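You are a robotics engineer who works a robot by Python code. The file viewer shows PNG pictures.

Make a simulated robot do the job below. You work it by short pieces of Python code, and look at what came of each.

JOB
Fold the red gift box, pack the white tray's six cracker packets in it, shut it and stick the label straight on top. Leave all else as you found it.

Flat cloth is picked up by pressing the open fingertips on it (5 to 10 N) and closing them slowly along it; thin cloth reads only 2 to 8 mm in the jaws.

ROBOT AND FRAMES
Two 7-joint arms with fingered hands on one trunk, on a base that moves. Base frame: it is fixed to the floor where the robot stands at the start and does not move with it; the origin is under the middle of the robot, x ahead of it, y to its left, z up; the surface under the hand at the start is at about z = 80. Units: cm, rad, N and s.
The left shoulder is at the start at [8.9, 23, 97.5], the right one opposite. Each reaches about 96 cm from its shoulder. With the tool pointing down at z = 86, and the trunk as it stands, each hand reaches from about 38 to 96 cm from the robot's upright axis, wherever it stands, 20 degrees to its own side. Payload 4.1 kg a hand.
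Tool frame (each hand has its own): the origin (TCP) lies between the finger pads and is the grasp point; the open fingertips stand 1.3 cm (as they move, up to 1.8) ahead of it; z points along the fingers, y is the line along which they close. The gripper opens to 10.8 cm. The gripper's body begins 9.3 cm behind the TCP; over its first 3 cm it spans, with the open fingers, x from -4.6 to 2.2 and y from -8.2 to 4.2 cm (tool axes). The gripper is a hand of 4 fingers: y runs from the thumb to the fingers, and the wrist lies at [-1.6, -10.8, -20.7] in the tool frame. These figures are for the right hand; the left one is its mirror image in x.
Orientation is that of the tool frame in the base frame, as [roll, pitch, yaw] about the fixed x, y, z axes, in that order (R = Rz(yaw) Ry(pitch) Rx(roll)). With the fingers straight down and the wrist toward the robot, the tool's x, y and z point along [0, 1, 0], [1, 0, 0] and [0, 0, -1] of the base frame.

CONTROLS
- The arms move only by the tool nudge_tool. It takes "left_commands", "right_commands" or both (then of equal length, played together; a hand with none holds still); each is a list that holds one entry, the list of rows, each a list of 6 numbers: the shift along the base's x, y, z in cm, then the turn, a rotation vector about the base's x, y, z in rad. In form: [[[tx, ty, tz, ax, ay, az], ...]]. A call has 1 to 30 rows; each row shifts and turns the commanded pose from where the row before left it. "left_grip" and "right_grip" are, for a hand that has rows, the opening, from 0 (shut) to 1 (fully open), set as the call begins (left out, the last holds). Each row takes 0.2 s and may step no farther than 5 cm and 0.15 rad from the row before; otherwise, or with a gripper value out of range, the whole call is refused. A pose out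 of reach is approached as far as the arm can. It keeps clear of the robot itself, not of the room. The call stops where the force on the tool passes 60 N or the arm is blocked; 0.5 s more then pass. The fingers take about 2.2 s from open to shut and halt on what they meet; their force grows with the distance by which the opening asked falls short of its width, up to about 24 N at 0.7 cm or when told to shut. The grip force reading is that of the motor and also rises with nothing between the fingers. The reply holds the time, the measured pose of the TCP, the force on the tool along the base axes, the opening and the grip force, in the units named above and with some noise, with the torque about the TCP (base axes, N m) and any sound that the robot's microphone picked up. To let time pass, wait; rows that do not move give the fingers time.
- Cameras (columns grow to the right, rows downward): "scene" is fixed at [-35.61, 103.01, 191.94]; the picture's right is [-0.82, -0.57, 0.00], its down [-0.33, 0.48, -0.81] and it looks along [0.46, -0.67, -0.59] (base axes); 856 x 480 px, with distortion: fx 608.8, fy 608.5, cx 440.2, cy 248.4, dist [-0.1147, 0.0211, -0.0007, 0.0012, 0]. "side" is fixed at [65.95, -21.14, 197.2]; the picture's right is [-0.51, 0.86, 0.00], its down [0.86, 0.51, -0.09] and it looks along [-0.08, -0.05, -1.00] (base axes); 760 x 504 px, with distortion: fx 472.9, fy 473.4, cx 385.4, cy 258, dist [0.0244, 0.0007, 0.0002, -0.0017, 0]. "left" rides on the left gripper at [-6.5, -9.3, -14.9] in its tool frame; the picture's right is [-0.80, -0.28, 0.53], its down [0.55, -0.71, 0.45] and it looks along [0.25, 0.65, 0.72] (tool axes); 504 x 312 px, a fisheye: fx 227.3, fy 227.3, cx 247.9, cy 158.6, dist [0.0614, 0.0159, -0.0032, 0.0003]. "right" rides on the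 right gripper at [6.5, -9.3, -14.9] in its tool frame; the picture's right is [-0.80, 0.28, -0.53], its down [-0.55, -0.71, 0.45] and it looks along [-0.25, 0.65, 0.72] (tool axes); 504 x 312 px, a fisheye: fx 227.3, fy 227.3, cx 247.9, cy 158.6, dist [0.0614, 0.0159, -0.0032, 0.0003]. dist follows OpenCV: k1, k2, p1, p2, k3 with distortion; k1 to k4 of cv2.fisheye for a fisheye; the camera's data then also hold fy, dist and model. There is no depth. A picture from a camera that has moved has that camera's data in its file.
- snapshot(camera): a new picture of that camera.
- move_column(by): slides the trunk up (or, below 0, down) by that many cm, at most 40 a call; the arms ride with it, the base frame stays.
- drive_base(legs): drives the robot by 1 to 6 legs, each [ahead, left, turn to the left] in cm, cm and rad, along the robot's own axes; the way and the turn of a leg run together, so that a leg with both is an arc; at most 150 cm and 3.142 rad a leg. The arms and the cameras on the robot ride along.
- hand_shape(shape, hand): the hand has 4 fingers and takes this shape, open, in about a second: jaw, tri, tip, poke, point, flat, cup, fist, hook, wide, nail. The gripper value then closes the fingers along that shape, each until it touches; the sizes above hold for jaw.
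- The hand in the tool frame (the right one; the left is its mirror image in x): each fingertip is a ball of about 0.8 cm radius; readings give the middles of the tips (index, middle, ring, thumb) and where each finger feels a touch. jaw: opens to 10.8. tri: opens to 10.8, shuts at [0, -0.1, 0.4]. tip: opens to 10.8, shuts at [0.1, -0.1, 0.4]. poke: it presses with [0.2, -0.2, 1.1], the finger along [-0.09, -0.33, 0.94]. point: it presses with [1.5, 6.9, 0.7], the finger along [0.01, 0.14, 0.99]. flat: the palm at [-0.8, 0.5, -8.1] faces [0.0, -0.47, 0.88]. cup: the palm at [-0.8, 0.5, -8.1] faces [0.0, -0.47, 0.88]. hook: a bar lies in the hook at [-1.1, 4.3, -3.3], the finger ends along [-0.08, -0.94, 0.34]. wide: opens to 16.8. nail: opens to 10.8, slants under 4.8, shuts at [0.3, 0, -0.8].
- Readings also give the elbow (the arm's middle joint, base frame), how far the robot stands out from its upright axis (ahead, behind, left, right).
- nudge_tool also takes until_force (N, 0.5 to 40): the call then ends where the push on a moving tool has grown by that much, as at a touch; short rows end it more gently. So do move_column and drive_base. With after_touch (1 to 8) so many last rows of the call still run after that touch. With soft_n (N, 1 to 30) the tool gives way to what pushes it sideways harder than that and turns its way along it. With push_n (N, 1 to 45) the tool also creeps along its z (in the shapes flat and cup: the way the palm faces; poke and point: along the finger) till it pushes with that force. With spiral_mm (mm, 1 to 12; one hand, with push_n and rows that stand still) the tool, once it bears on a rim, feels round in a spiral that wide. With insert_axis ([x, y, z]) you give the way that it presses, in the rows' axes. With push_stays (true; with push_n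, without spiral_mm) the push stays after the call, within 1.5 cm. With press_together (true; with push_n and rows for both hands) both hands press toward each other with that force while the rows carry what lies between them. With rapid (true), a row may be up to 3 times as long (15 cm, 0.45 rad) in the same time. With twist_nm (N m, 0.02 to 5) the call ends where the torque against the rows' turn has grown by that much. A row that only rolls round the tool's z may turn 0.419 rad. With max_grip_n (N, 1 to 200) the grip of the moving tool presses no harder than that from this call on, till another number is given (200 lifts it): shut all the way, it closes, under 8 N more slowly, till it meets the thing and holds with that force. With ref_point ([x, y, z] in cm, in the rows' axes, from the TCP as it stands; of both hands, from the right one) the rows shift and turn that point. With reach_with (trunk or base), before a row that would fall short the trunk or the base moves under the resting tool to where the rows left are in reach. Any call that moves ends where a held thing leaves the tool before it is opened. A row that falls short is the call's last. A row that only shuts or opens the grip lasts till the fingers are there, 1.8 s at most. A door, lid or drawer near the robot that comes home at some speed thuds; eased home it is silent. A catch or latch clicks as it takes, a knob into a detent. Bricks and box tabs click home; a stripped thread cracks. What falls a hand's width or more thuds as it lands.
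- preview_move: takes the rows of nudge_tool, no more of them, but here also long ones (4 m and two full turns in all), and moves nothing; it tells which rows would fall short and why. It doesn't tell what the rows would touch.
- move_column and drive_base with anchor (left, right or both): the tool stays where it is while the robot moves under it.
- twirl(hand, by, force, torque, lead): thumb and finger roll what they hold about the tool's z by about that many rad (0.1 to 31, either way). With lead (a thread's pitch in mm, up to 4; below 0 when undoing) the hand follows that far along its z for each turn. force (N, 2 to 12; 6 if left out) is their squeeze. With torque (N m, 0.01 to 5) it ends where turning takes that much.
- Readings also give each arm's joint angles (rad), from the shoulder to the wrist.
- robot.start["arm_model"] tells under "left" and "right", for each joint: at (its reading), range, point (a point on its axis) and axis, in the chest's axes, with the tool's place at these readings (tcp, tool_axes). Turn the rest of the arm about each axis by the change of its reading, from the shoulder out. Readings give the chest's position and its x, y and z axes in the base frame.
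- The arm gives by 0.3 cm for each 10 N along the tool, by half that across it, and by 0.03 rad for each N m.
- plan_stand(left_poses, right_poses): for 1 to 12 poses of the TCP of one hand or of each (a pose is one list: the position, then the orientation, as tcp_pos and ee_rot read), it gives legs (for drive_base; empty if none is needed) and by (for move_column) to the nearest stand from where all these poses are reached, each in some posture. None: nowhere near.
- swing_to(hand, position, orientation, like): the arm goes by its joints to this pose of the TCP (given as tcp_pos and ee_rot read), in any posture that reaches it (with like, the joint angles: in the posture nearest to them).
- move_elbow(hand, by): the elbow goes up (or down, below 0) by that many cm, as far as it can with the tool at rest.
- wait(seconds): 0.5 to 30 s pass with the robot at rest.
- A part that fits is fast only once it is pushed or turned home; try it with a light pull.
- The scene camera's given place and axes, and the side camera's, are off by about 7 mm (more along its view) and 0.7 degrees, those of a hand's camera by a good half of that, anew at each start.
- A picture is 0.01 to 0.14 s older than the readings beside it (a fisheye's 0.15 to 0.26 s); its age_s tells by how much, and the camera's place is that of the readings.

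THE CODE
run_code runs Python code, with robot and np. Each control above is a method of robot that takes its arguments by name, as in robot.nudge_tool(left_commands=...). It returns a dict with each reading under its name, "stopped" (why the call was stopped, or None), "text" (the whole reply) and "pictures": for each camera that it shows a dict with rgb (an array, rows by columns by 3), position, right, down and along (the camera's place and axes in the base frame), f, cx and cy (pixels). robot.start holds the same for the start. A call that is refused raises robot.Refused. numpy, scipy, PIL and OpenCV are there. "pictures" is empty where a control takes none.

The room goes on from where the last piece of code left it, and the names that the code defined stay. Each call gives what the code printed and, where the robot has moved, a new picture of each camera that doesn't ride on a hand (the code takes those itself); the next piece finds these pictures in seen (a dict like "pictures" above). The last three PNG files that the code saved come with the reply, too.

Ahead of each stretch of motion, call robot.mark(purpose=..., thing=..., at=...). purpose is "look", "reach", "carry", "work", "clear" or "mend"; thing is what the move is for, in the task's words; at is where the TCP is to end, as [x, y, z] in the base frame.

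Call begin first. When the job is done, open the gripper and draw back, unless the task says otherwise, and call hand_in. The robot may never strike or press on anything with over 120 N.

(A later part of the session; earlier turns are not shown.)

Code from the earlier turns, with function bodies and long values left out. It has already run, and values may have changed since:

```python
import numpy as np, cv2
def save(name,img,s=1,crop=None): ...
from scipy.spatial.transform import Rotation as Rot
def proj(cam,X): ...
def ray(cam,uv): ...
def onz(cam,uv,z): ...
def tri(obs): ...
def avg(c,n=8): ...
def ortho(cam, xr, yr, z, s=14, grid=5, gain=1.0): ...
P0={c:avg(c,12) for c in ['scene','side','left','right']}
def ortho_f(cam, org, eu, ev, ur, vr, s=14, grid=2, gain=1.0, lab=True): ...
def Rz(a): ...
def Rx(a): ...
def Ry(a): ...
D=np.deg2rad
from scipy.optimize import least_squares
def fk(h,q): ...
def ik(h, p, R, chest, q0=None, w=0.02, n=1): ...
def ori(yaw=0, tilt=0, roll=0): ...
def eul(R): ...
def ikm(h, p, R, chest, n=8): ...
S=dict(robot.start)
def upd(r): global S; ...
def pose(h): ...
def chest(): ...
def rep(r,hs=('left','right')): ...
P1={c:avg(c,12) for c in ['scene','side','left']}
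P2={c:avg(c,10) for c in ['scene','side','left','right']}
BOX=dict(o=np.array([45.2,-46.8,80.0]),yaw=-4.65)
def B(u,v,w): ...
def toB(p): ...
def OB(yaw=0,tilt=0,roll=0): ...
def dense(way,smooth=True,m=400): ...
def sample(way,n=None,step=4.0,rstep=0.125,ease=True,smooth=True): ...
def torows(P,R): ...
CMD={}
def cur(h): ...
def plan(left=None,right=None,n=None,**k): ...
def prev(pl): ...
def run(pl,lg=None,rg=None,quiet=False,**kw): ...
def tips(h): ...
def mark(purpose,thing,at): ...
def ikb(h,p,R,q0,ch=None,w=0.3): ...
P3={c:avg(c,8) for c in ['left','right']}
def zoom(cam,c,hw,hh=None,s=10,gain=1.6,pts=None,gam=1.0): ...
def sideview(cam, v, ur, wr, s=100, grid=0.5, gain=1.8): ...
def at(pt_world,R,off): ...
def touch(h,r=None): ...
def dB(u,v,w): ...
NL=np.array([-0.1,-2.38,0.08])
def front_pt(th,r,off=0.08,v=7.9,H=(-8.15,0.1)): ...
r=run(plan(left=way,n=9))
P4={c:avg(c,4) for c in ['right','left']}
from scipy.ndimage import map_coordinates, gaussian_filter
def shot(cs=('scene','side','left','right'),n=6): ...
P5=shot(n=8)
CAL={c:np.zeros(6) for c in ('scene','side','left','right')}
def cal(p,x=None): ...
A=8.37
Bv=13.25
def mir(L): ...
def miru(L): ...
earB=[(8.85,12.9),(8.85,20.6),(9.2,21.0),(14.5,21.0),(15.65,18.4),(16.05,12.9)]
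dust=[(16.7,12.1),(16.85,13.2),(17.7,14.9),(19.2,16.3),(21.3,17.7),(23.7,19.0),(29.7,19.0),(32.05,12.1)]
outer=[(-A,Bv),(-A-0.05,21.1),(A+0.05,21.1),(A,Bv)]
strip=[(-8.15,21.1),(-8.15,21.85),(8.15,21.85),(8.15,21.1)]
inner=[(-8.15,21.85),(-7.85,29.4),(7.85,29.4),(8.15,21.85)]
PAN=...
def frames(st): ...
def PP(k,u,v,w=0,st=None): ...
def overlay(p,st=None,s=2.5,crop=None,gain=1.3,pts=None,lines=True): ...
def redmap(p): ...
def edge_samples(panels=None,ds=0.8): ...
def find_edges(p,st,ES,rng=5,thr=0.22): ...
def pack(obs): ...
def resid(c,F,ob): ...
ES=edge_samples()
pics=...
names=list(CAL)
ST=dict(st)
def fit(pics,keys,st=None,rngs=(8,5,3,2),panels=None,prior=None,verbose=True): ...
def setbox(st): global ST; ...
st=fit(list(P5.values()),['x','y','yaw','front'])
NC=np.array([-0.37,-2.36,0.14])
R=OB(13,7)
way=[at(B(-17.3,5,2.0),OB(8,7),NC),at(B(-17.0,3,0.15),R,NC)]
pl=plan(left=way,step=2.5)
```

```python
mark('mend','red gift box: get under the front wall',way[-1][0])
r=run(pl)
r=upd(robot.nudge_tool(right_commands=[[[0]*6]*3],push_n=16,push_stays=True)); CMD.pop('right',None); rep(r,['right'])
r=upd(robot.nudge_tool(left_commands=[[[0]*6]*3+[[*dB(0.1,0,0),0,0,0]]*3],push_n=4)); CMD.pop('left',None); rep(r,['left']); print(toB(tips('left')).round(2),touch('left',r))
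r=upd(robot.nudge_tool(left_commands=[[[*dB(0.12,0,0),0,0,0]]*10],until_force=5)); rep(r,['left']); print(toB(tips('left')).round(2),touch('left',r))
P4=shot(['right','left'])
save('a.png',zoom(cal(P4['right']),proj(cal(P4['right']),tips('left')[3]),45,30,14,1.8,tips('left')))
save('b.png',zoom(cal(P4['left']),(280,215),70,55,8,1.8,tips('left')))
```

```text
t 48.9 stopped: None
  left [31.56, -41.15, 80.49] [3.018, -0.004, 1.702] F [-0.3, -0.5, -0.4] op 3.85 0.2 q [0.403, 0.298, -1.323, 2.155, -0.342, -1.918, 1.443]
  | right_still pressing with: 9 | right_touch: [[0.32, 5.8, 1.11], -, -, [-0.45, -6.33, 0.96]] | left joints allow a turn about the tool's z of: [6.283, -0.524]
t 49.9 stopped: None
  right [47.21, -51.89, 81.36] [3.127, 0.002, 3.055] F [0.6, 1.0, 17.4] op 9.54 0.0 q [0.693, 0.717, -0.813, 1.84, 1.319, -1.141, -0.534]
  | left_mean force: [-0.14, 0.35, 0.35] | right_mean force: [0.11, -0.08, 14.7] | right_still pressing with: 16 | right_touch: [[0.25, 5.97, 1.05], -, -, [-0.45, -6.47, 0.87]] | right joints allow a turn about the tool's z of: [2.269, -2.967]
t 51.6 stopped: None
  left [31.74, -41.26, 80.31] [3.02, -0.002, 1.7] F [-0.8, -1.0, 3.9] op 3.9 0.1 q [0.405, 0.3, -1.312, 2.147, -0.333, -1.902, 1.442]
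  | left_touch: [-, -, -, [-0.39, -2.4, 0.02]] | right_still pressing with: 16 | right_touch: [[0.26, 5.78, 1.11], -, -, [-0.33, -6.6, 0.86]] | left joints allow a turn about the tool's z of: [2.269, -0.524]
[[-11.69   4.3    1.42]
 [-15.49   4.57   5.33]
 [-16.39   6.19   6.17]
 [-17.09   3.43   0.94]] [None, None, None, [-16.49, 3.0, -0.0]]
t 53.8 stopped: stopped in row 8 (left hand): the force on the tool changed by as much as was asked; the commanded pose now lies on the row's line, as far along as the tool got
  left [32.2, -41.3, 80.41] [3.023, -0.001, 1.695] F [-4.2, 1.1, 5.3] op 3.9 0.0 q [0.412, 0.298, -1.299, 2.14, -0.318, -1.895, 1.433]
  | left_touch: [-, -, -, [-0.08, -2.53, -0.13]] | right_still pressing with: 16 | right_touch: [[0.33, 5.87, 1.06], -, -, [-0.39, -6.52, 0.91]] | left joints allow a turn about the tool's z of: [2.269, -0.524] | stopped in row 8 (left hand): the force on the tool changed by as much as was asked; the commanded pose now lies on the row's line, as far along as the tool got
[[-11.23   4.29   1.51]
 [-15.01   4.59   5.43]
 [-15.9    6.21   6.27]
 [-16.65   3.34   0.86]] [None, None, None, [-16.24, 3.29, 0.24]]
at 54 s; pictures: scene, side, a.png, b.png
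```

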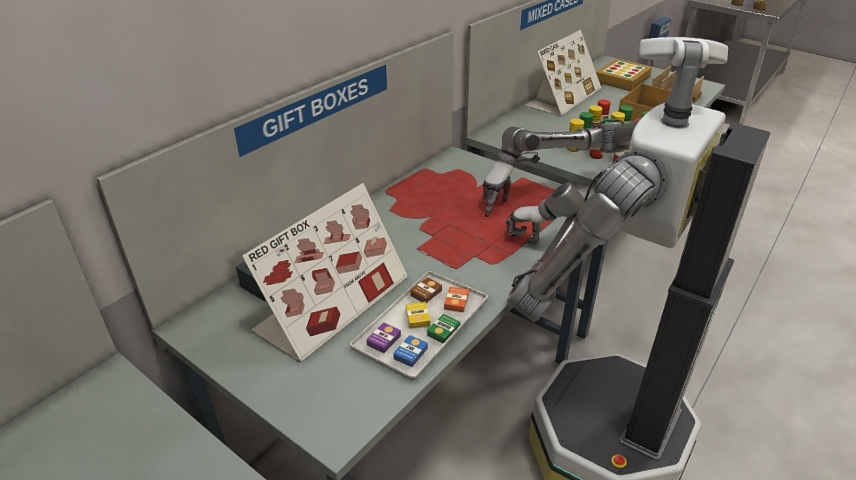

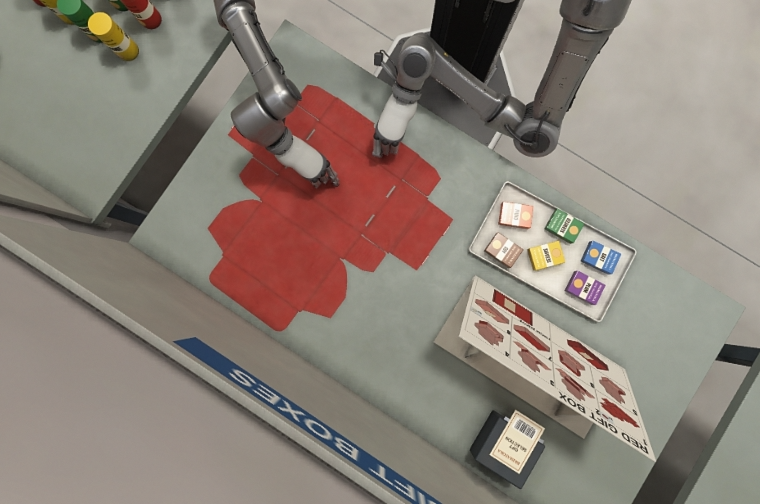

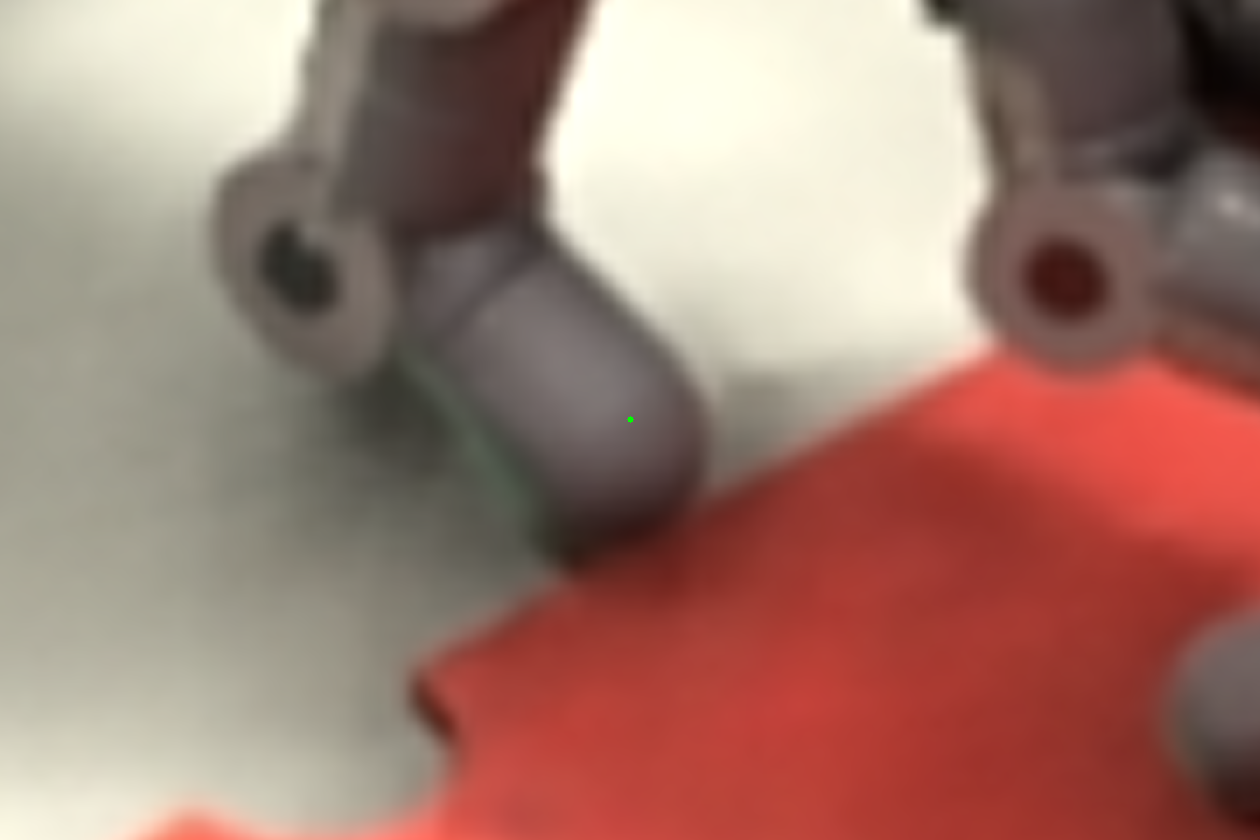

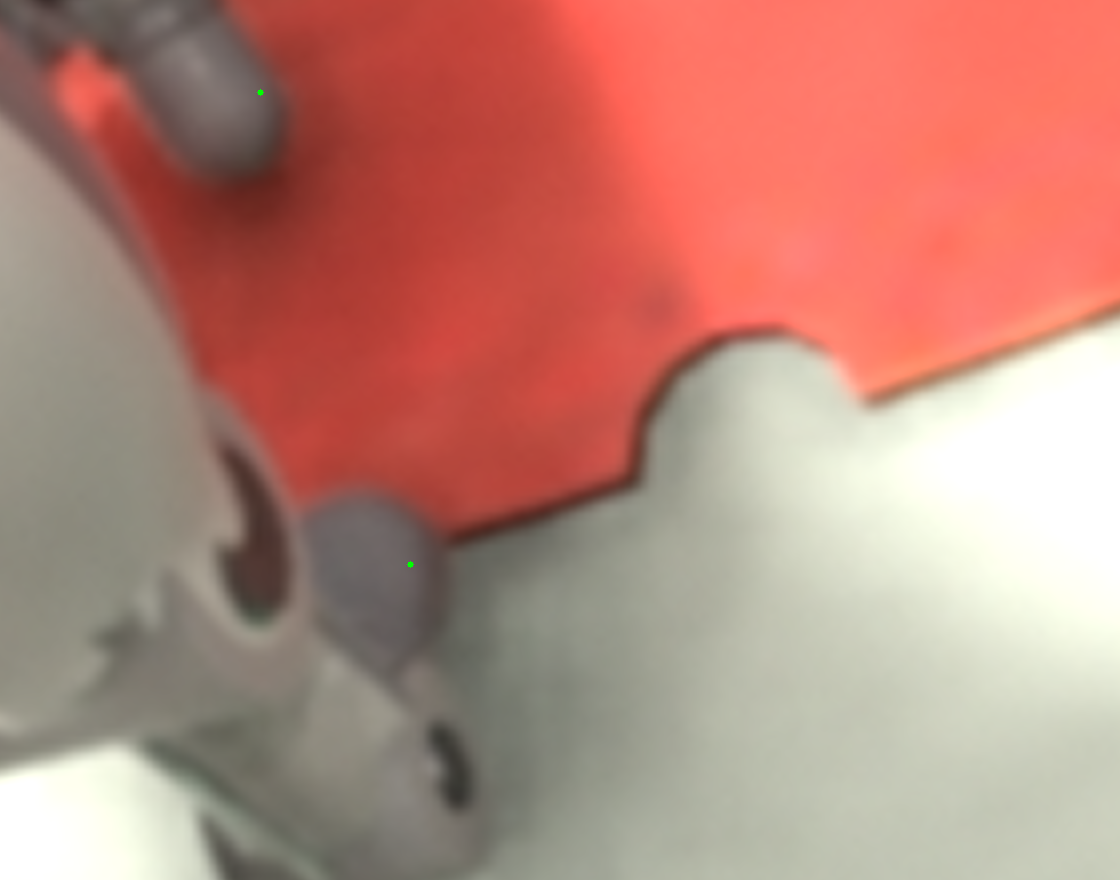

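```python
p,R=pose('left'); c0=toB(p+R@NC); print(c0)
R=OB(13,7); Hh=(-8.3,0.1); r0=Hh[0]-c0[0]; print(r0)
CMD.pop('left',None)
way=[at(front_pt(th,r0-0.05-0.12*th/20,v=c0[1],H=Hh),R,NC) for th in (3,7,12,17,22)]
mark('work','red gift box: raise the front wall',way[-1][0])
r=run(plan(left=way,n=7)); print(toB(tips('left')).round(2),touch('left',r))
P4=shot(['right','left'],3)
save('a.png',P4['right'],2.5); save('b.png',P4['left'],2.5)
```

```text
[-1.59852252e+01  3.04753703e+00 -8.60952683e-03]
7.685225180431665
t 56.4 stopped: None
  left [32.95, -41.13, 82.93] [3.017, 0.002, 1.71] F [-0.4, -0.1, 0.4] op 3.79 0.1 q [0.436, 0.274, -1.26, 2.173, -0.309, -1.957, 1.396]
  | right_still pressing with: 16 | right_touch: [[0.3, 6.04, 1.07], -, -, [-0.39, -6.54, 0.93]] | left joints allow a turn about the tool's z of: [6.283, -0.524]
[[-10.51   4.57   4.05]
 [-14.32   4.82   7.94]
 [-15.24   6.43   8.77]
 [-15.93   3.59   3.47]] None
at 57 s; pictures: scene, side, a.png, b.png
```

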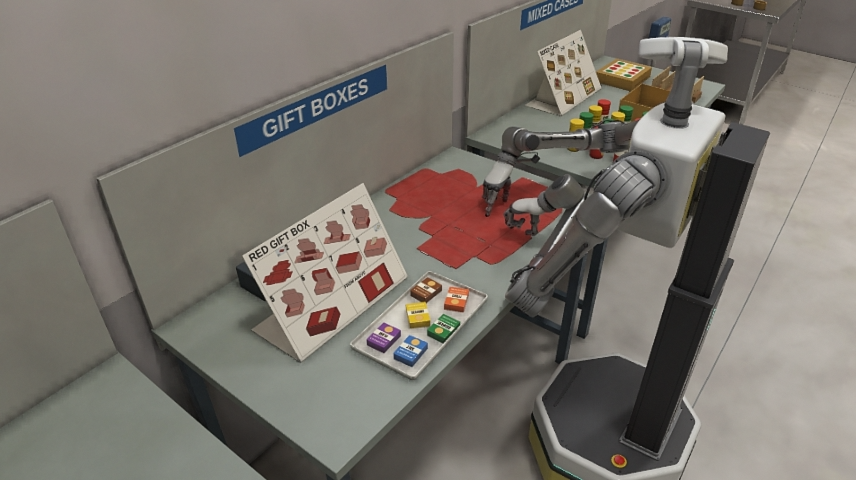

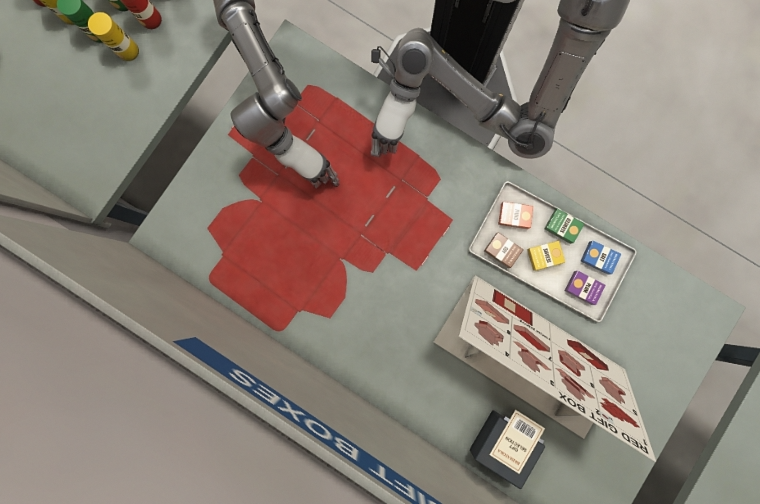

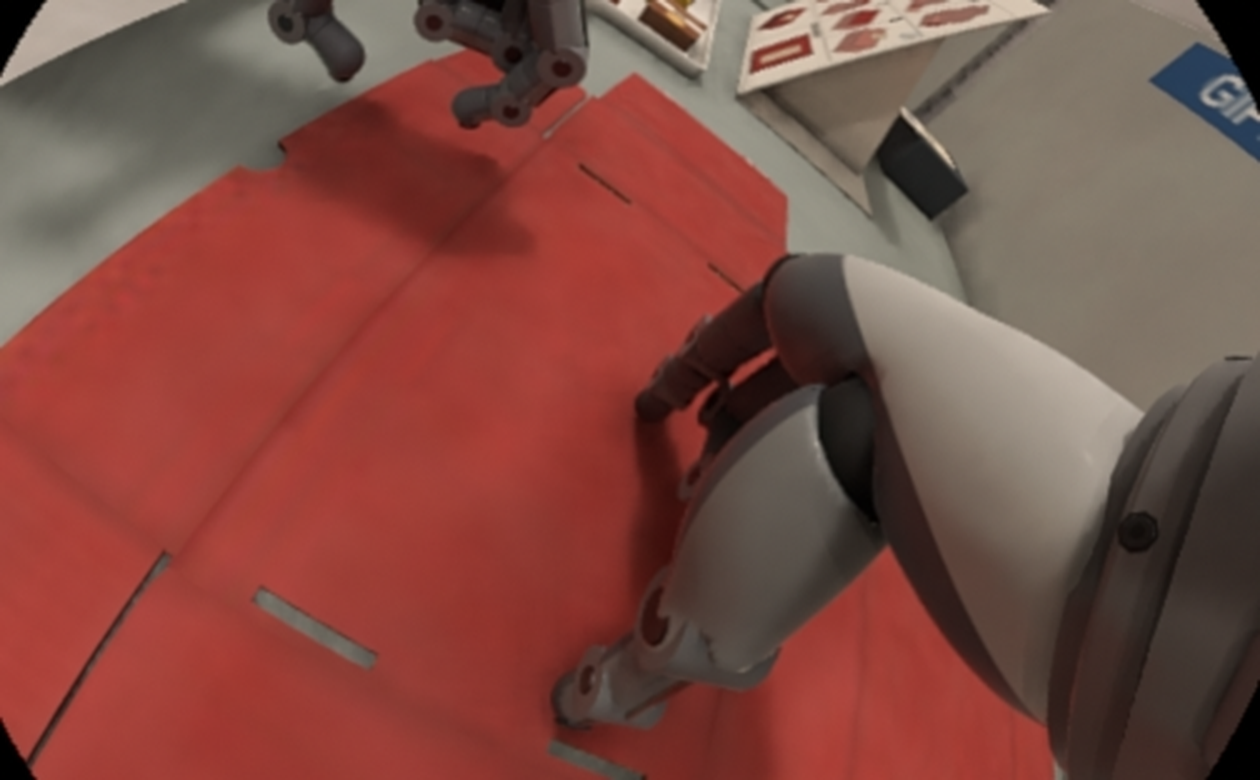

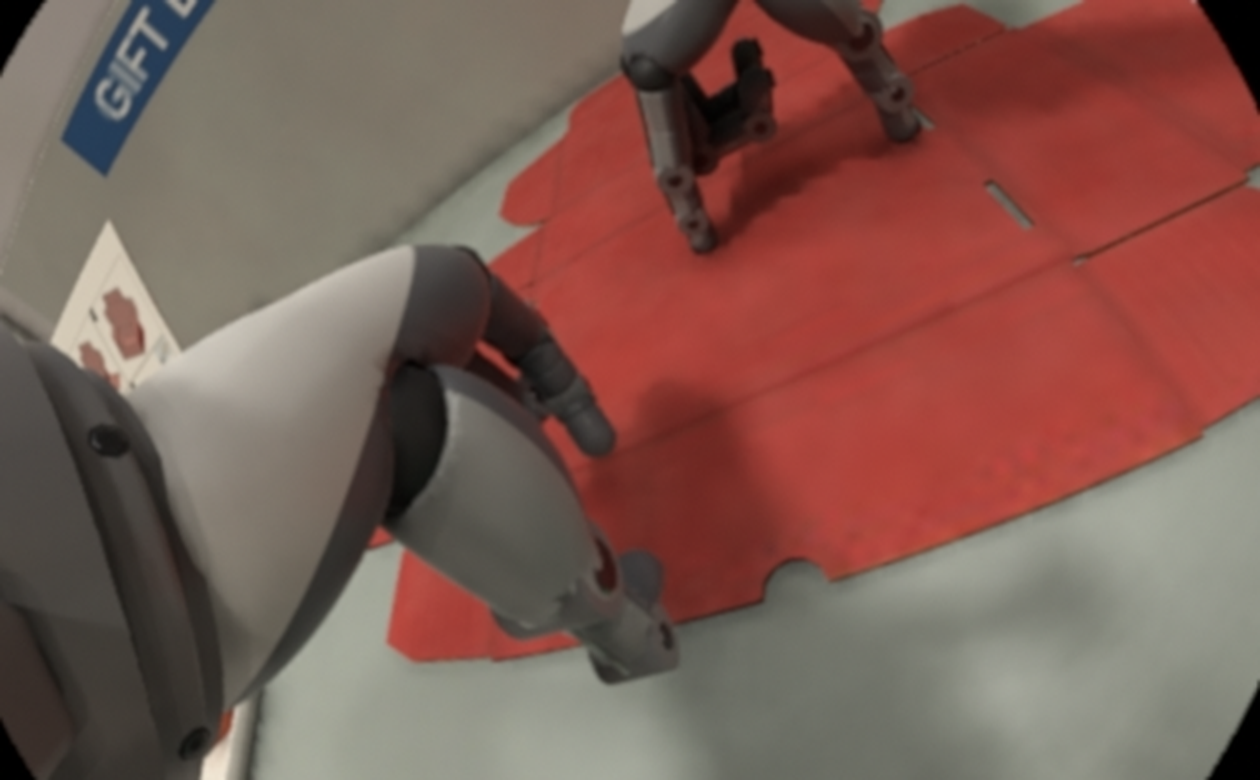

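```python
print(S['left_fingertips'], S['right_fingertips'])
P6=shot(n=6)
st=fit(list(P6.values()),['x','y','yaw','front','eFL','eFR'])
save('a.png',ortho(cal(P2['side']),(10,50),(-90,-5),80,17,gain=1.3))
save('b.png',ortho(cal(P2['right']),(10,50),(-90,-5),80,17,gain=1.3))
save('c.png',ortho(cal(P3['left']),(10,50),(-90,-5),80,17,gain=1.3))
```

```text
[[-0.18, 2.7, -0.79], [0.93, -0.44, -5.11], [2.71, -0.86, -6.0], [0.12, -2.83, -0.9]] [[0.02, 5.35, 0.47], [-1.04, -0.46, -5.16], [-2.71, -0.62, -5.99], [-0.69, -5.85, 0.2]]
[201, 207, 75, 72] {'x': np.float64(45.64), 'y': np.float64(-46.49), 'yaw': np.float64(-5.45), 'front': np.float64(-1.24), 'eFL': np.float64(1.44), 'eFR': np.float64(1.51)} res 0.21
at 60 s; pictures: a.png, b.png, c.png
```

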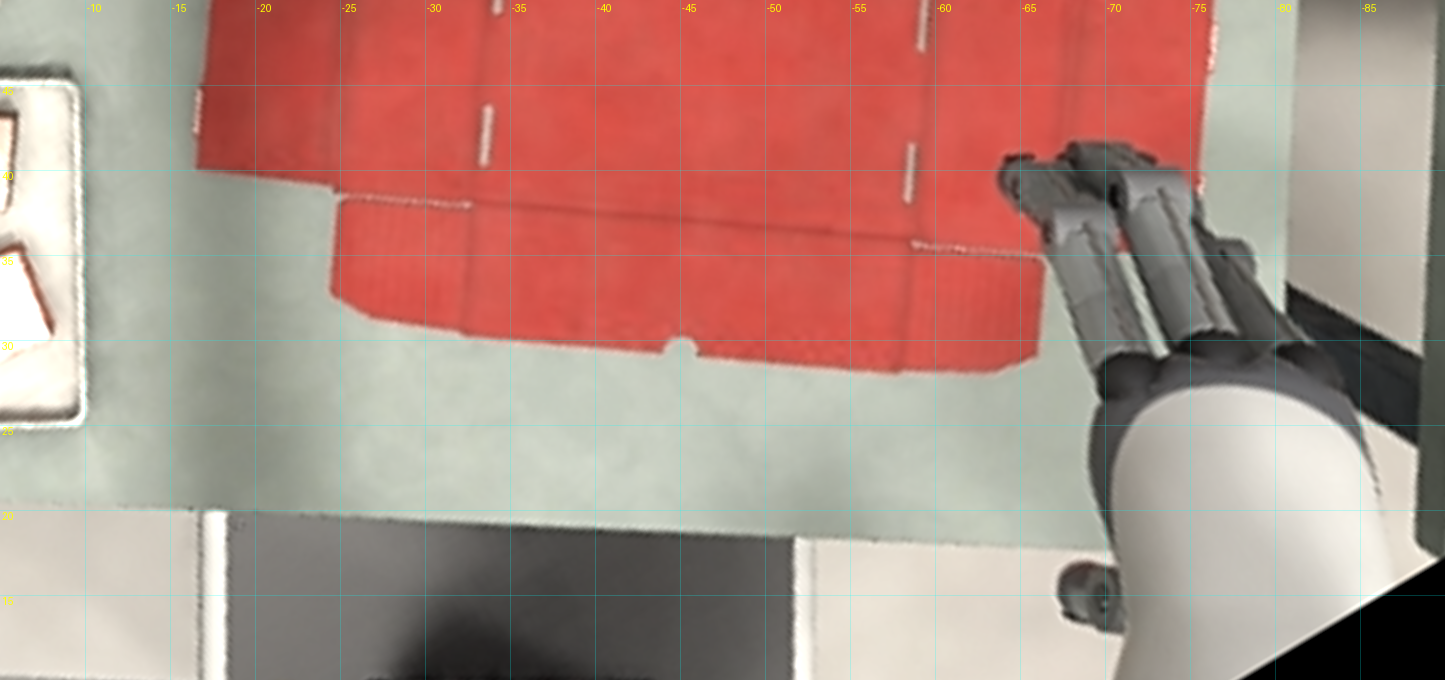

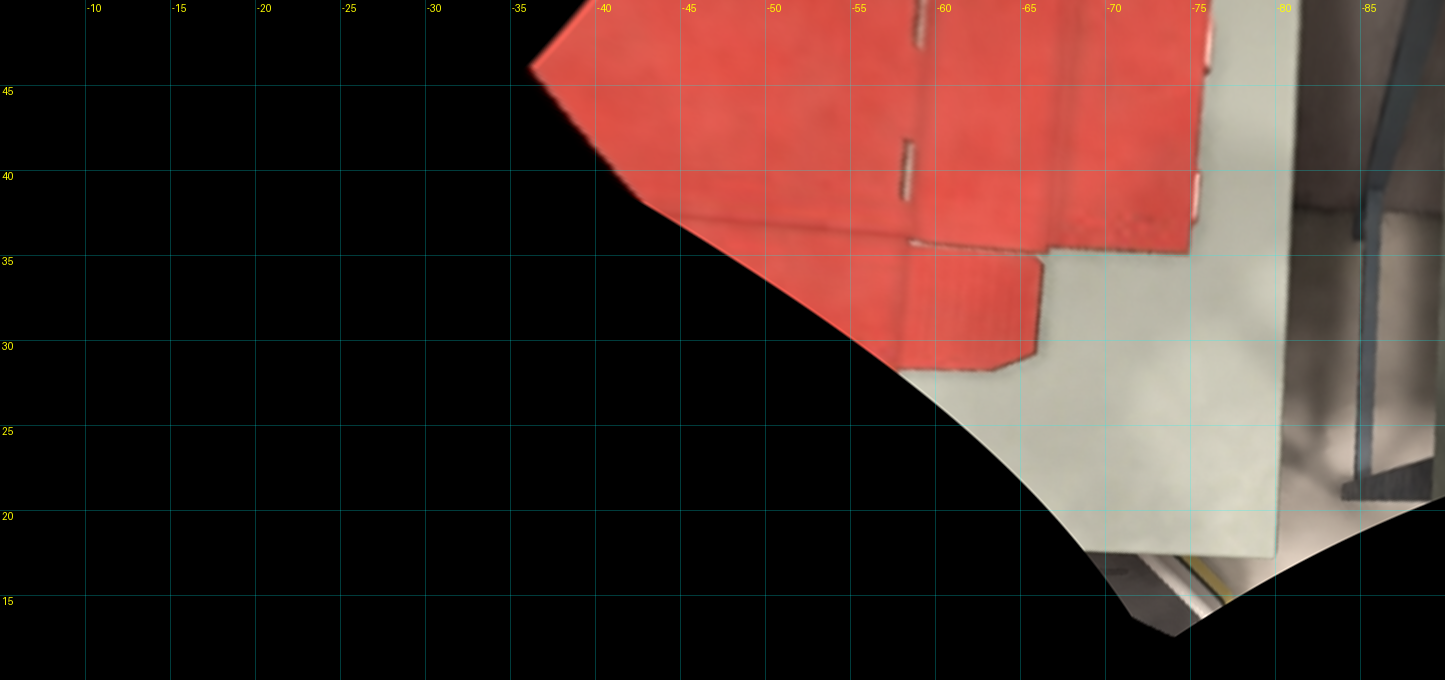

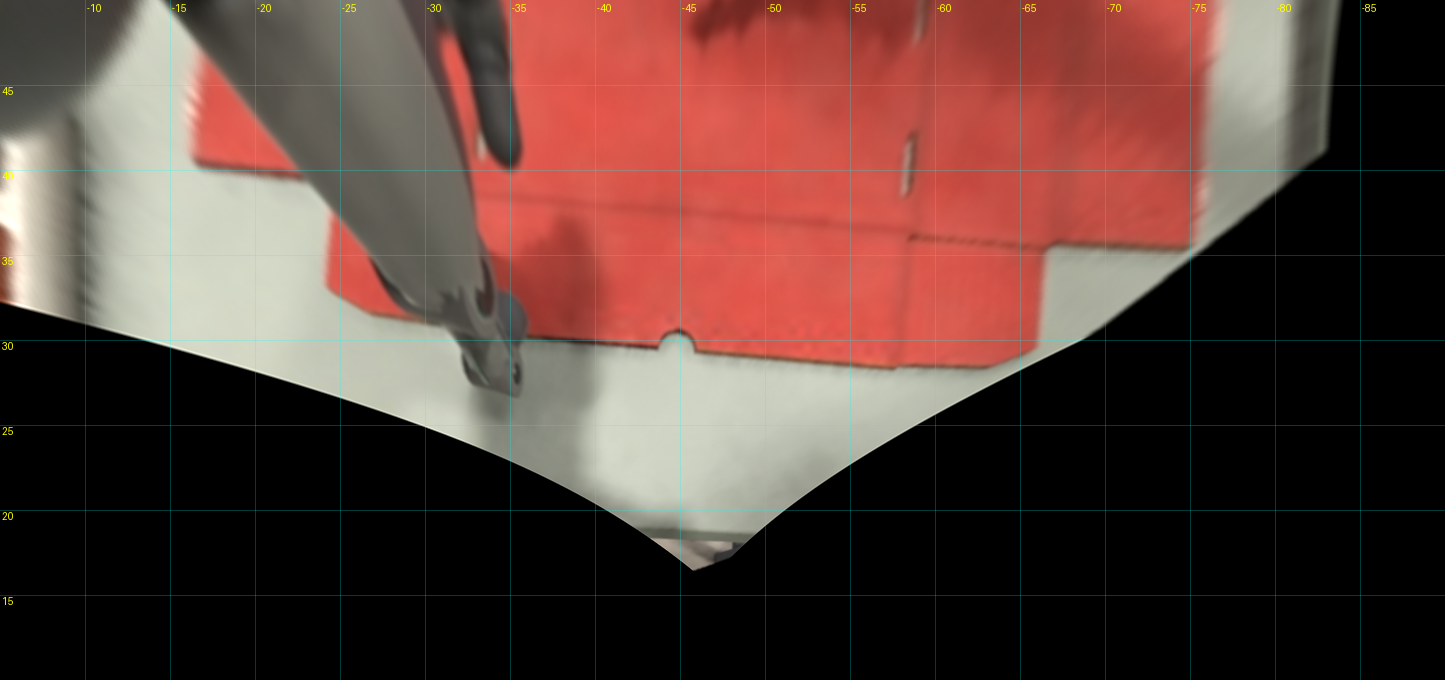

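```python
setbox(dict(st,front=0,eFL=0,eFR=0))
def edge_x(y): return 18.7+(y+45)*np.tan(D(2.35))
mark('work','red gift box: draw the blank over the table edge',pose('right')[0]+[-21.6,0,0])
r=upd(robot.nudge_tool(right_commands=[[[0]*6]*2+[[0,0,0,0,0,D(3.1)/3]]*3],push_n=7,push_stays=True)); CMD.clear(); rep(r,['right'])
r=upd(robot.drive_base(legs=[[-21.7,0,0]])); rep(r); print(r['robot x, y, heading'])
P7=shot(n=6)
st=fit(list(P7.values()),['x','y','yaw','front'],dict(ST,x=24.1,yaw=-2.6),rngs=(12,8,5,3,2))
save('a.png',overlay(P7['right'],st)); save('b.png',overlay(P7['left'],st))
```

```text
t 62.0 stopped: None
  right [47.21, -51.94, 81.38] [3.13, 0.001, 3.107] F [2.4, 1.3, 8.7] op 9.5 0.0 q [0.709, 0.717, -0.817, 1.824, 1.363, -1.161, -0.593]
  | right_still pressing with: 7 | right_touch: [[0.12, 5.92, 1.12], -, -, [-0.29, -6.3, 0.99]] | right joints allow a turn about the tool's z of: [1.92, -2.793]
t 64.3 stopped: None
  left [11.25, -41.5, 82.94] [3.015, 0.001, 1.705] F [-0.8, -0.3, -0.8] op 3.79 0.0 q [0.436, 0.274, -1.262, 2.173, -0.311, -1.957, 1.398]
  right [25.22, -52.3, 80.94] [3.139, -0.003, 3.11] F [-0.4, 0.8, 1.8] op 9.85 0.1 q [0.71, 0.716, -0.822, 1.82, 1.363, -1.166, -0.599]
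  | right_touch: [[0.14, 5.89, 1.11], -, -, -]
[-32.68, -42.1, -0.009]
[58, 79, 37, 5] {'x': np.float64(20.95), 'y': np.float64(-44.08), 'yaw': np.float64(-5.55), 'front': np.float64(0.0)} res 0.19
at 67 s; pictures: scene, side, a.png, b.png
```

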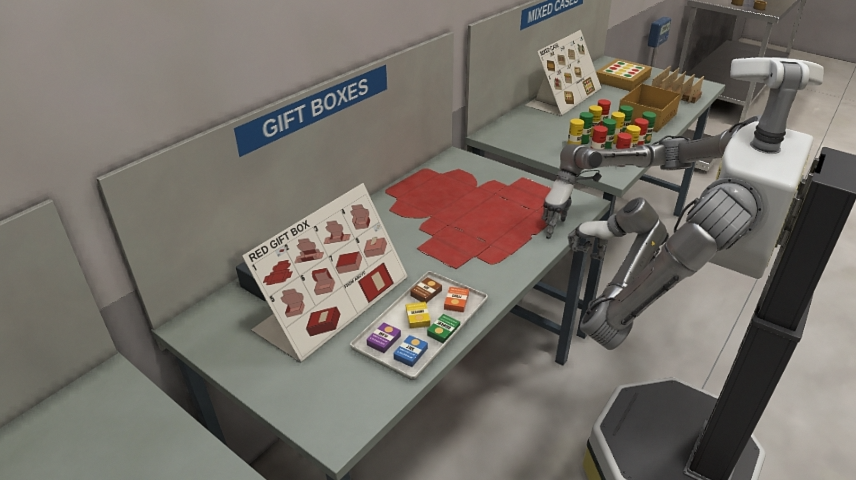

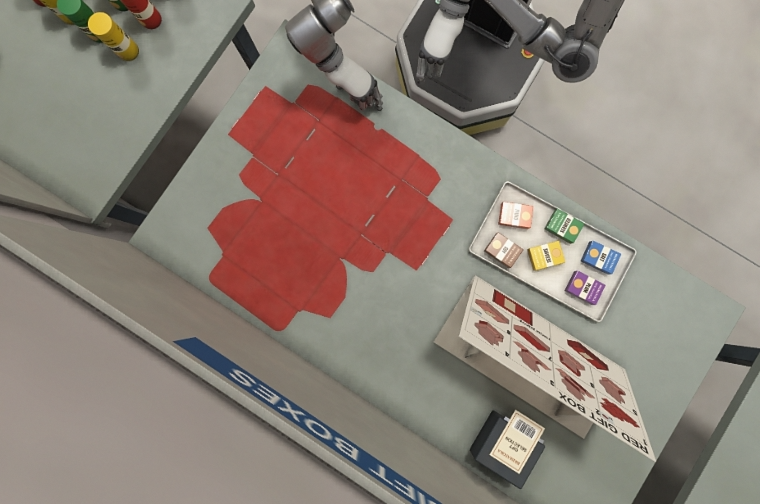

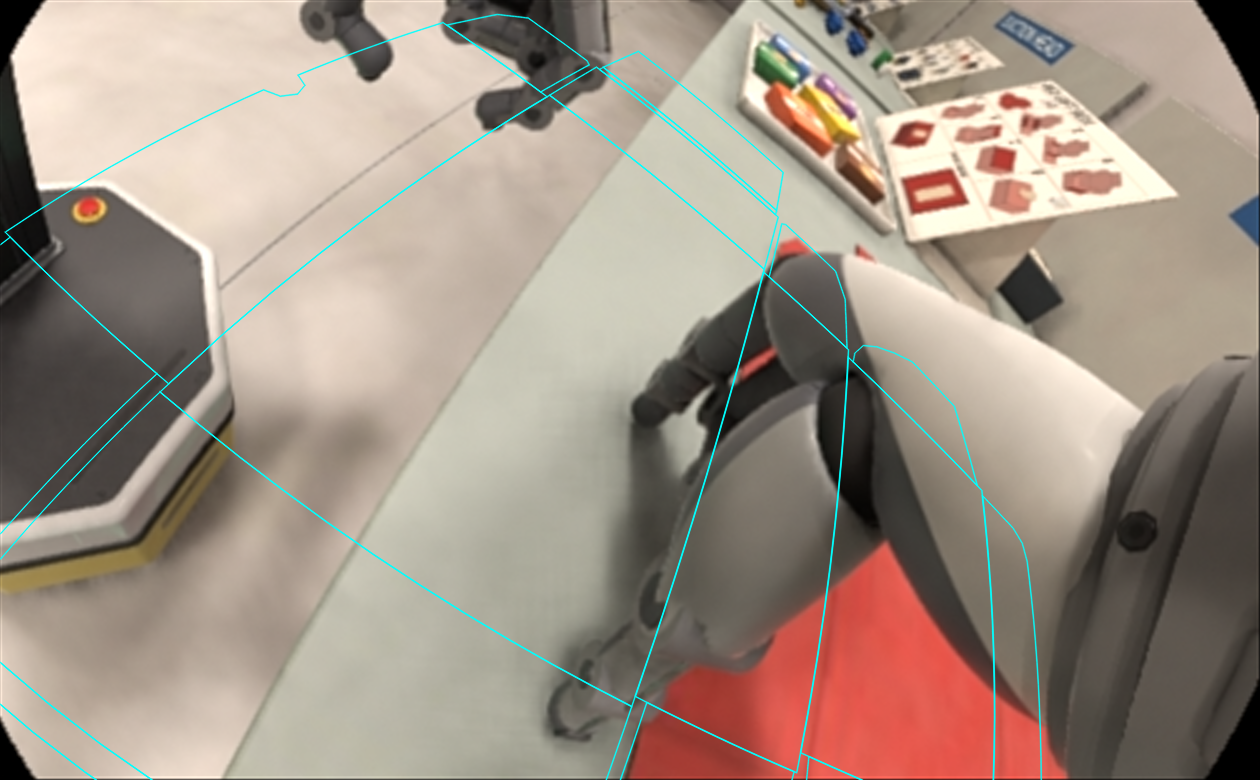

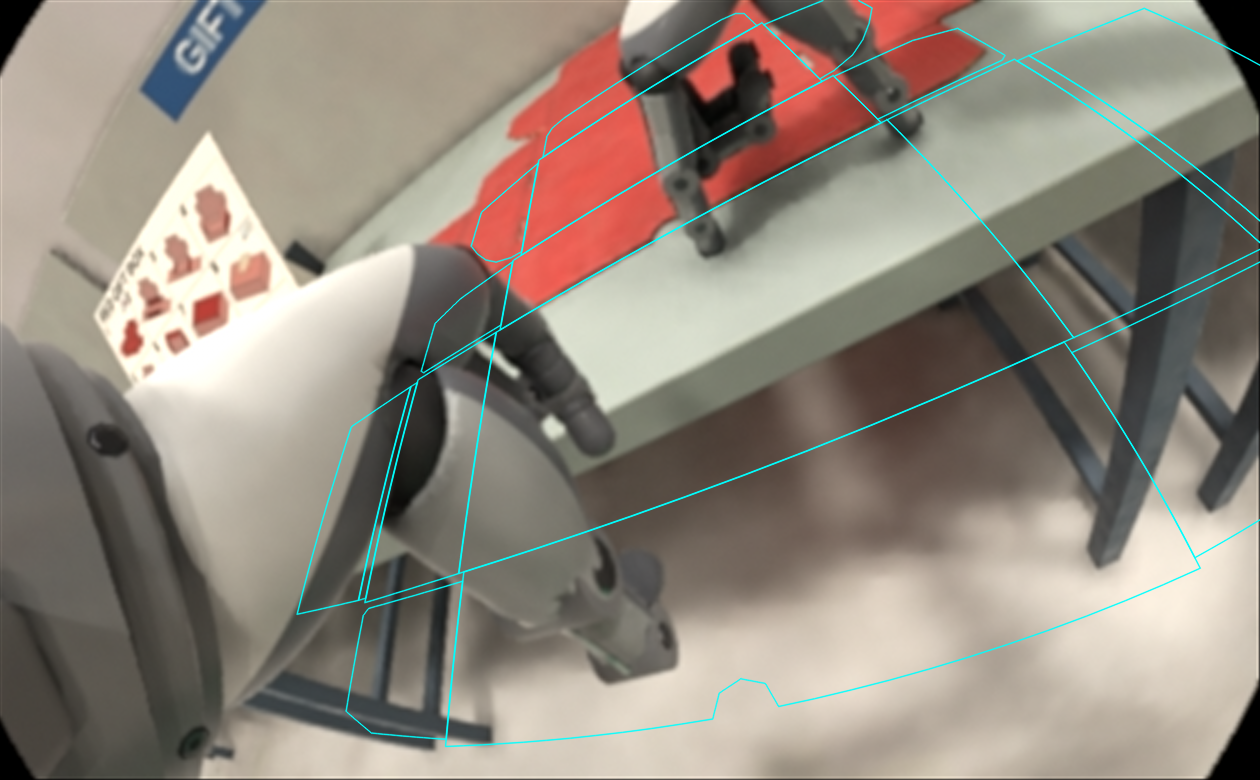

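```python
st=fit([P7['side'],P7['scene'],P7['left']],['x','y','yaw'],ST); setbox(st)
FT=np.array([-0.8,11.3,-2.1])
for yw,tl in ((70,-20),(60,-20),(55,-15)):
    R=OB(yw,tl); p,_=at(B(1.5,-2,0.9),R,FT)
    q,e,m,pts=ikb('right',p,R,S['right_joint angles']); print(yw,tl,np.round(q,2),round(e,2),round(m,2),np.round(pts[3]))
    q,e,m,pts=ikb('right',p+[-21.6,0,0],R,q); print('   ',np.round(q,2),round(e,2),round(m,2),np.round(pts[3]))
p,R=pose('right')
mark('mend','red gift box: draw the blank over the table edge',p+[3,-2,3])
r=run(plan(right=[(p+[0.3,0,1.5],R),(p+[4,-3,4],OB(78,-8))],step=3))
r=upd(robot.hand_shape(shape='flat',hand='right')); print(r['right_fingertips'],r['right_opening'])
Pq=shot(['left','right'],3); save('a.png',Pq['left'],2.5); save('b.png',Pq['right'],2.5)
```

```text
[237, 204, 82] {'x': np.float64(45.54), 'y': np.float64(-46.5), 'yaw': np.float64(-5.5)} res 0.18
70 -20 [ 1.18  0.59 -1.2   1.15  1.46 -1.14 -0.4 ] 0.0 0.86 [ 11. -77. 112.]
    [ 0.99  0.98 -1.32  2.1   1.12 -1.09  0.23] 0.0 0.42 [  3. -91. 113.]
60 -20 [ 1.16  0.64 -1.24  1.29  1.38 -1.11 -0.1 ] 0.0 0.9 [ 11. -79. 112.]
    [ 0.98  0.97 -1.35  2.16  1.01 -1.12  0.49] 0.0 0.35 [  3. -91. 112.]
55 -15 [ 1.08  0.68 -1.2   1.4   1.27 -1.03  0.04] 0.0 0.98 [  9. -81. 110.]
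    [ 0.87  0.98 -1.3   2.2   0.86 -1.09  0.6 ] 0.0 0.31 [  0. -92. 110.]
t 68.8 stopped: None
  right [29.25, -55.34, 84.93] [-3.002, 0.002, 2.834] F [-0.4, 0.0, 0.4] op 10.31 0.1 q [0.796, 0.738, -0.827, 1.817, 1.218, -1.251, -0.264]
  | right joints allow a turn about the tool's z of: [1.745, -2.967]
[[1.18, 10.21, -2.4], [-1.18, 10.83, -1.4], [-3.66, 9.9, -1.93], [1.36, 4.92, -2.51]] 10.37
at 70 s; pictures: scene, side, a.png, b.png
```

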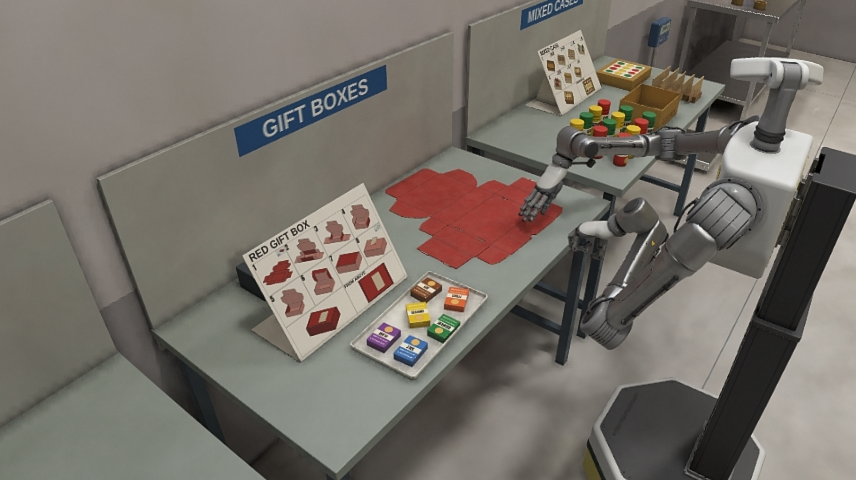

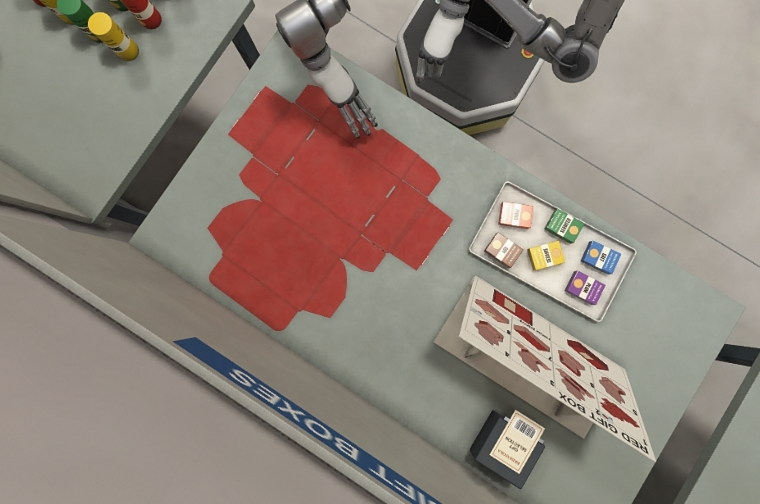

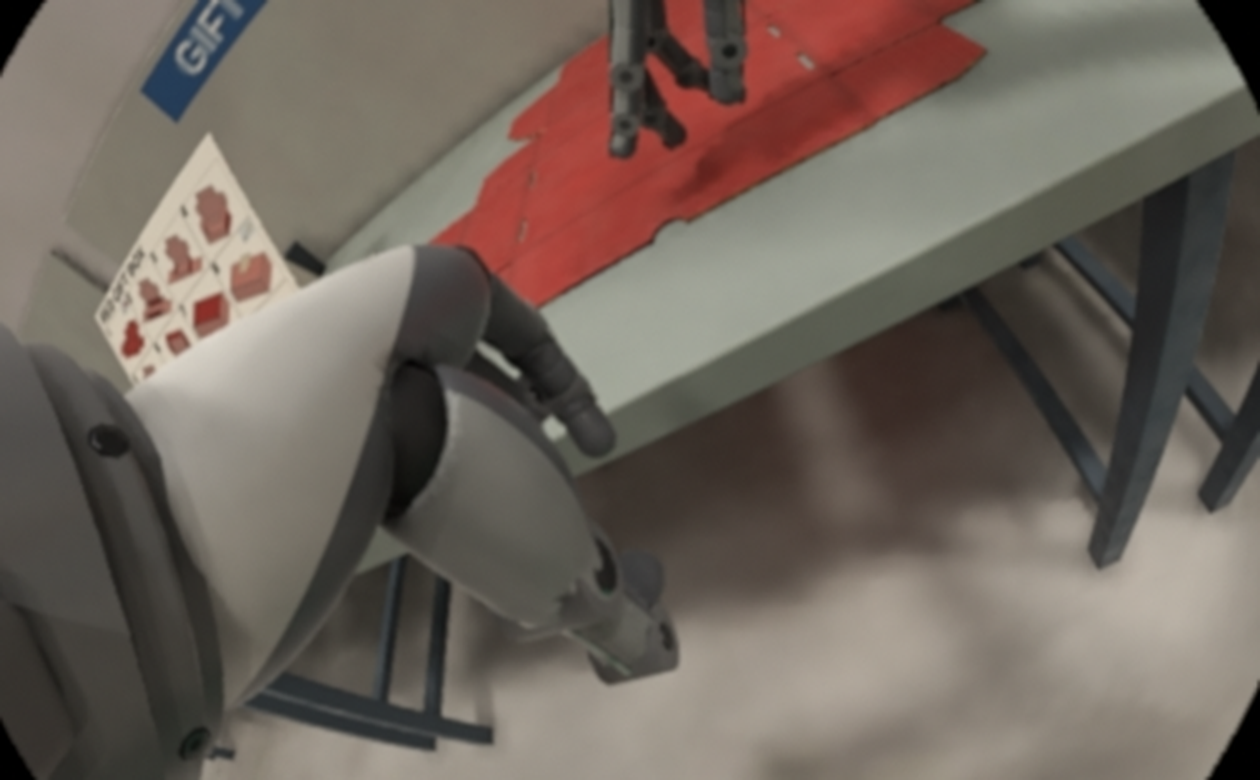

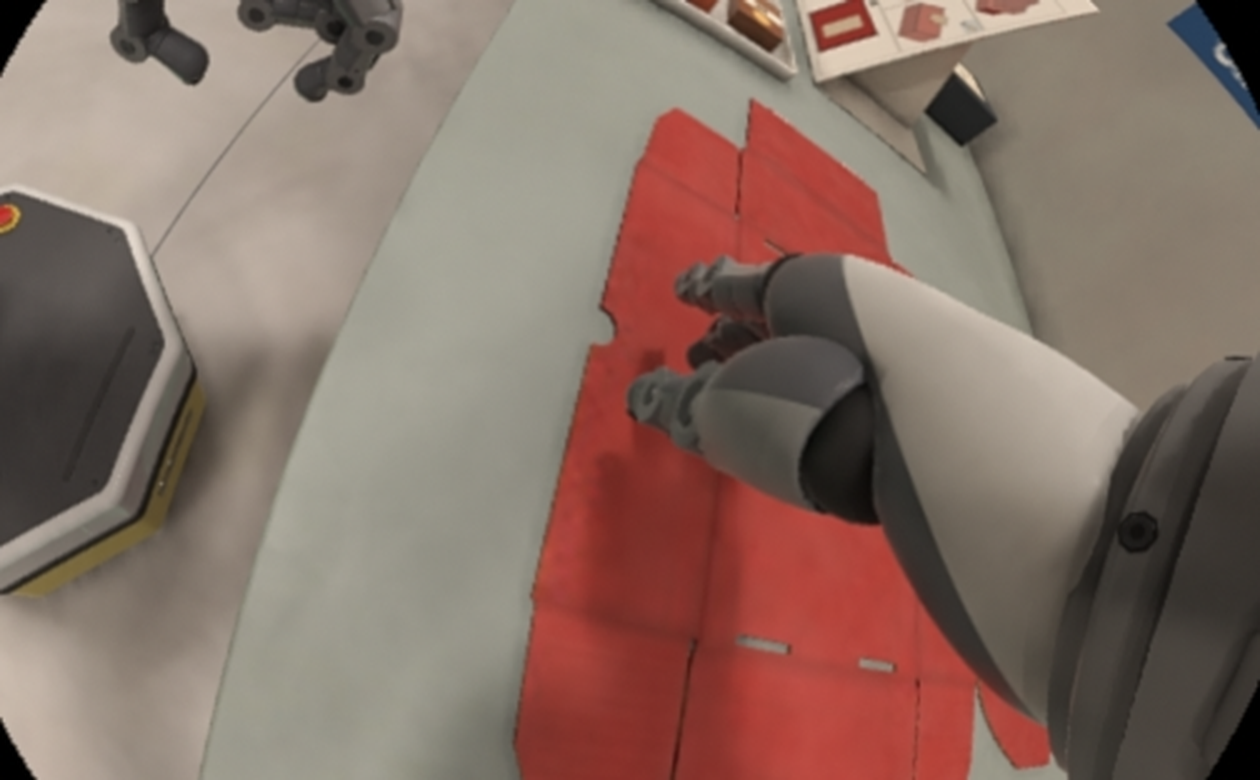

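```python
FT=np.array([-1.18,10.83,-1.4])
R=OB(65,-14)
way=[at(B(-5,-2,3.2),OB(70,-12),FT),at(B(1.5,-1.5,1.6),R,FT)]
mark('reach','red gift box: floor',way[-1][0])
r=run(plan(right=way),quiet=True)
p,R=cur('right')
r=run(plan(right=[(p+[0,0,-2.4],R)],step=0.3,ease=False),until_force=7); print(r['right_fingertips'],touch('right',r))
p,R=pose('right'); CMD.pop('right',None)
mark('work','red gift box: draw the blank over the table edge',p+[-21.5,0,0])
r=run(plan(right=[(p+[-6,0,0],R)],step=1.5)); print(r['right_fingertips'],touch('right',r))
P8=shot(['side','scene'],4)
save('a.png',overlay(P8['side'],dict(ST,x=ST['x']-6),s=4,crop=(195,45,495,345)))
```

```text
t 73.6 stopped: stopped in row 9 (right hand): the force on the tool changed by as much as was asked; the commanded pose now lies on the row's line, as far along as the tool got
  right [40.42, -56.64, 81.34] [-2.919, 0.01, 2.613] F [-0.4, -0.2, 2.0] op 0.01 0.0 q [0.953, 0.552, -0.873, 1.293, 1.171, -1.204, -0.309]
  | right_touch: [-, [-1.16, 11.7, -1.64], -, -] | right joints allow a turn about the tool's z of: [2.443, -0.698] | stopped in row 9 (right hand): the force on the tool changed by as much as was asked; the commanded pose now lies on the row's line, as far along as the tool got
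[[1.35, 10.41, -2.7], [-1.2, 11.52, -2.22], [-3.5, 10.54, -2.63], [1.41, 5.42, -3.05]] [None, [1.88, -0.39, 0.37], None, None]
t 75.2 stopped: None
  right [34.71, -56.72, 81.4] [-2.912, 0.004, 2.602] F [1.5, -0.3, 3.7] op 0.01 0.0 q [0.843, 0.641, -0.867, 1.58, 1.094, -1.248, -0.14]
  | right_touch: [-, [-1.11, 11.57, -1.52], -, -] | right joints allow a turn about the tool's z of: [1.92, -1.222]
[[1.35, 10.41, -2.7], [-1.14, 11.5, -2.09], [-3.5, 10.54, -2.63], [1.41, 5.42, -3.05]] [None, [-3.81, -1.21, 0.25], None, None]
at 75 s; pictures: scene, side, a.png
```

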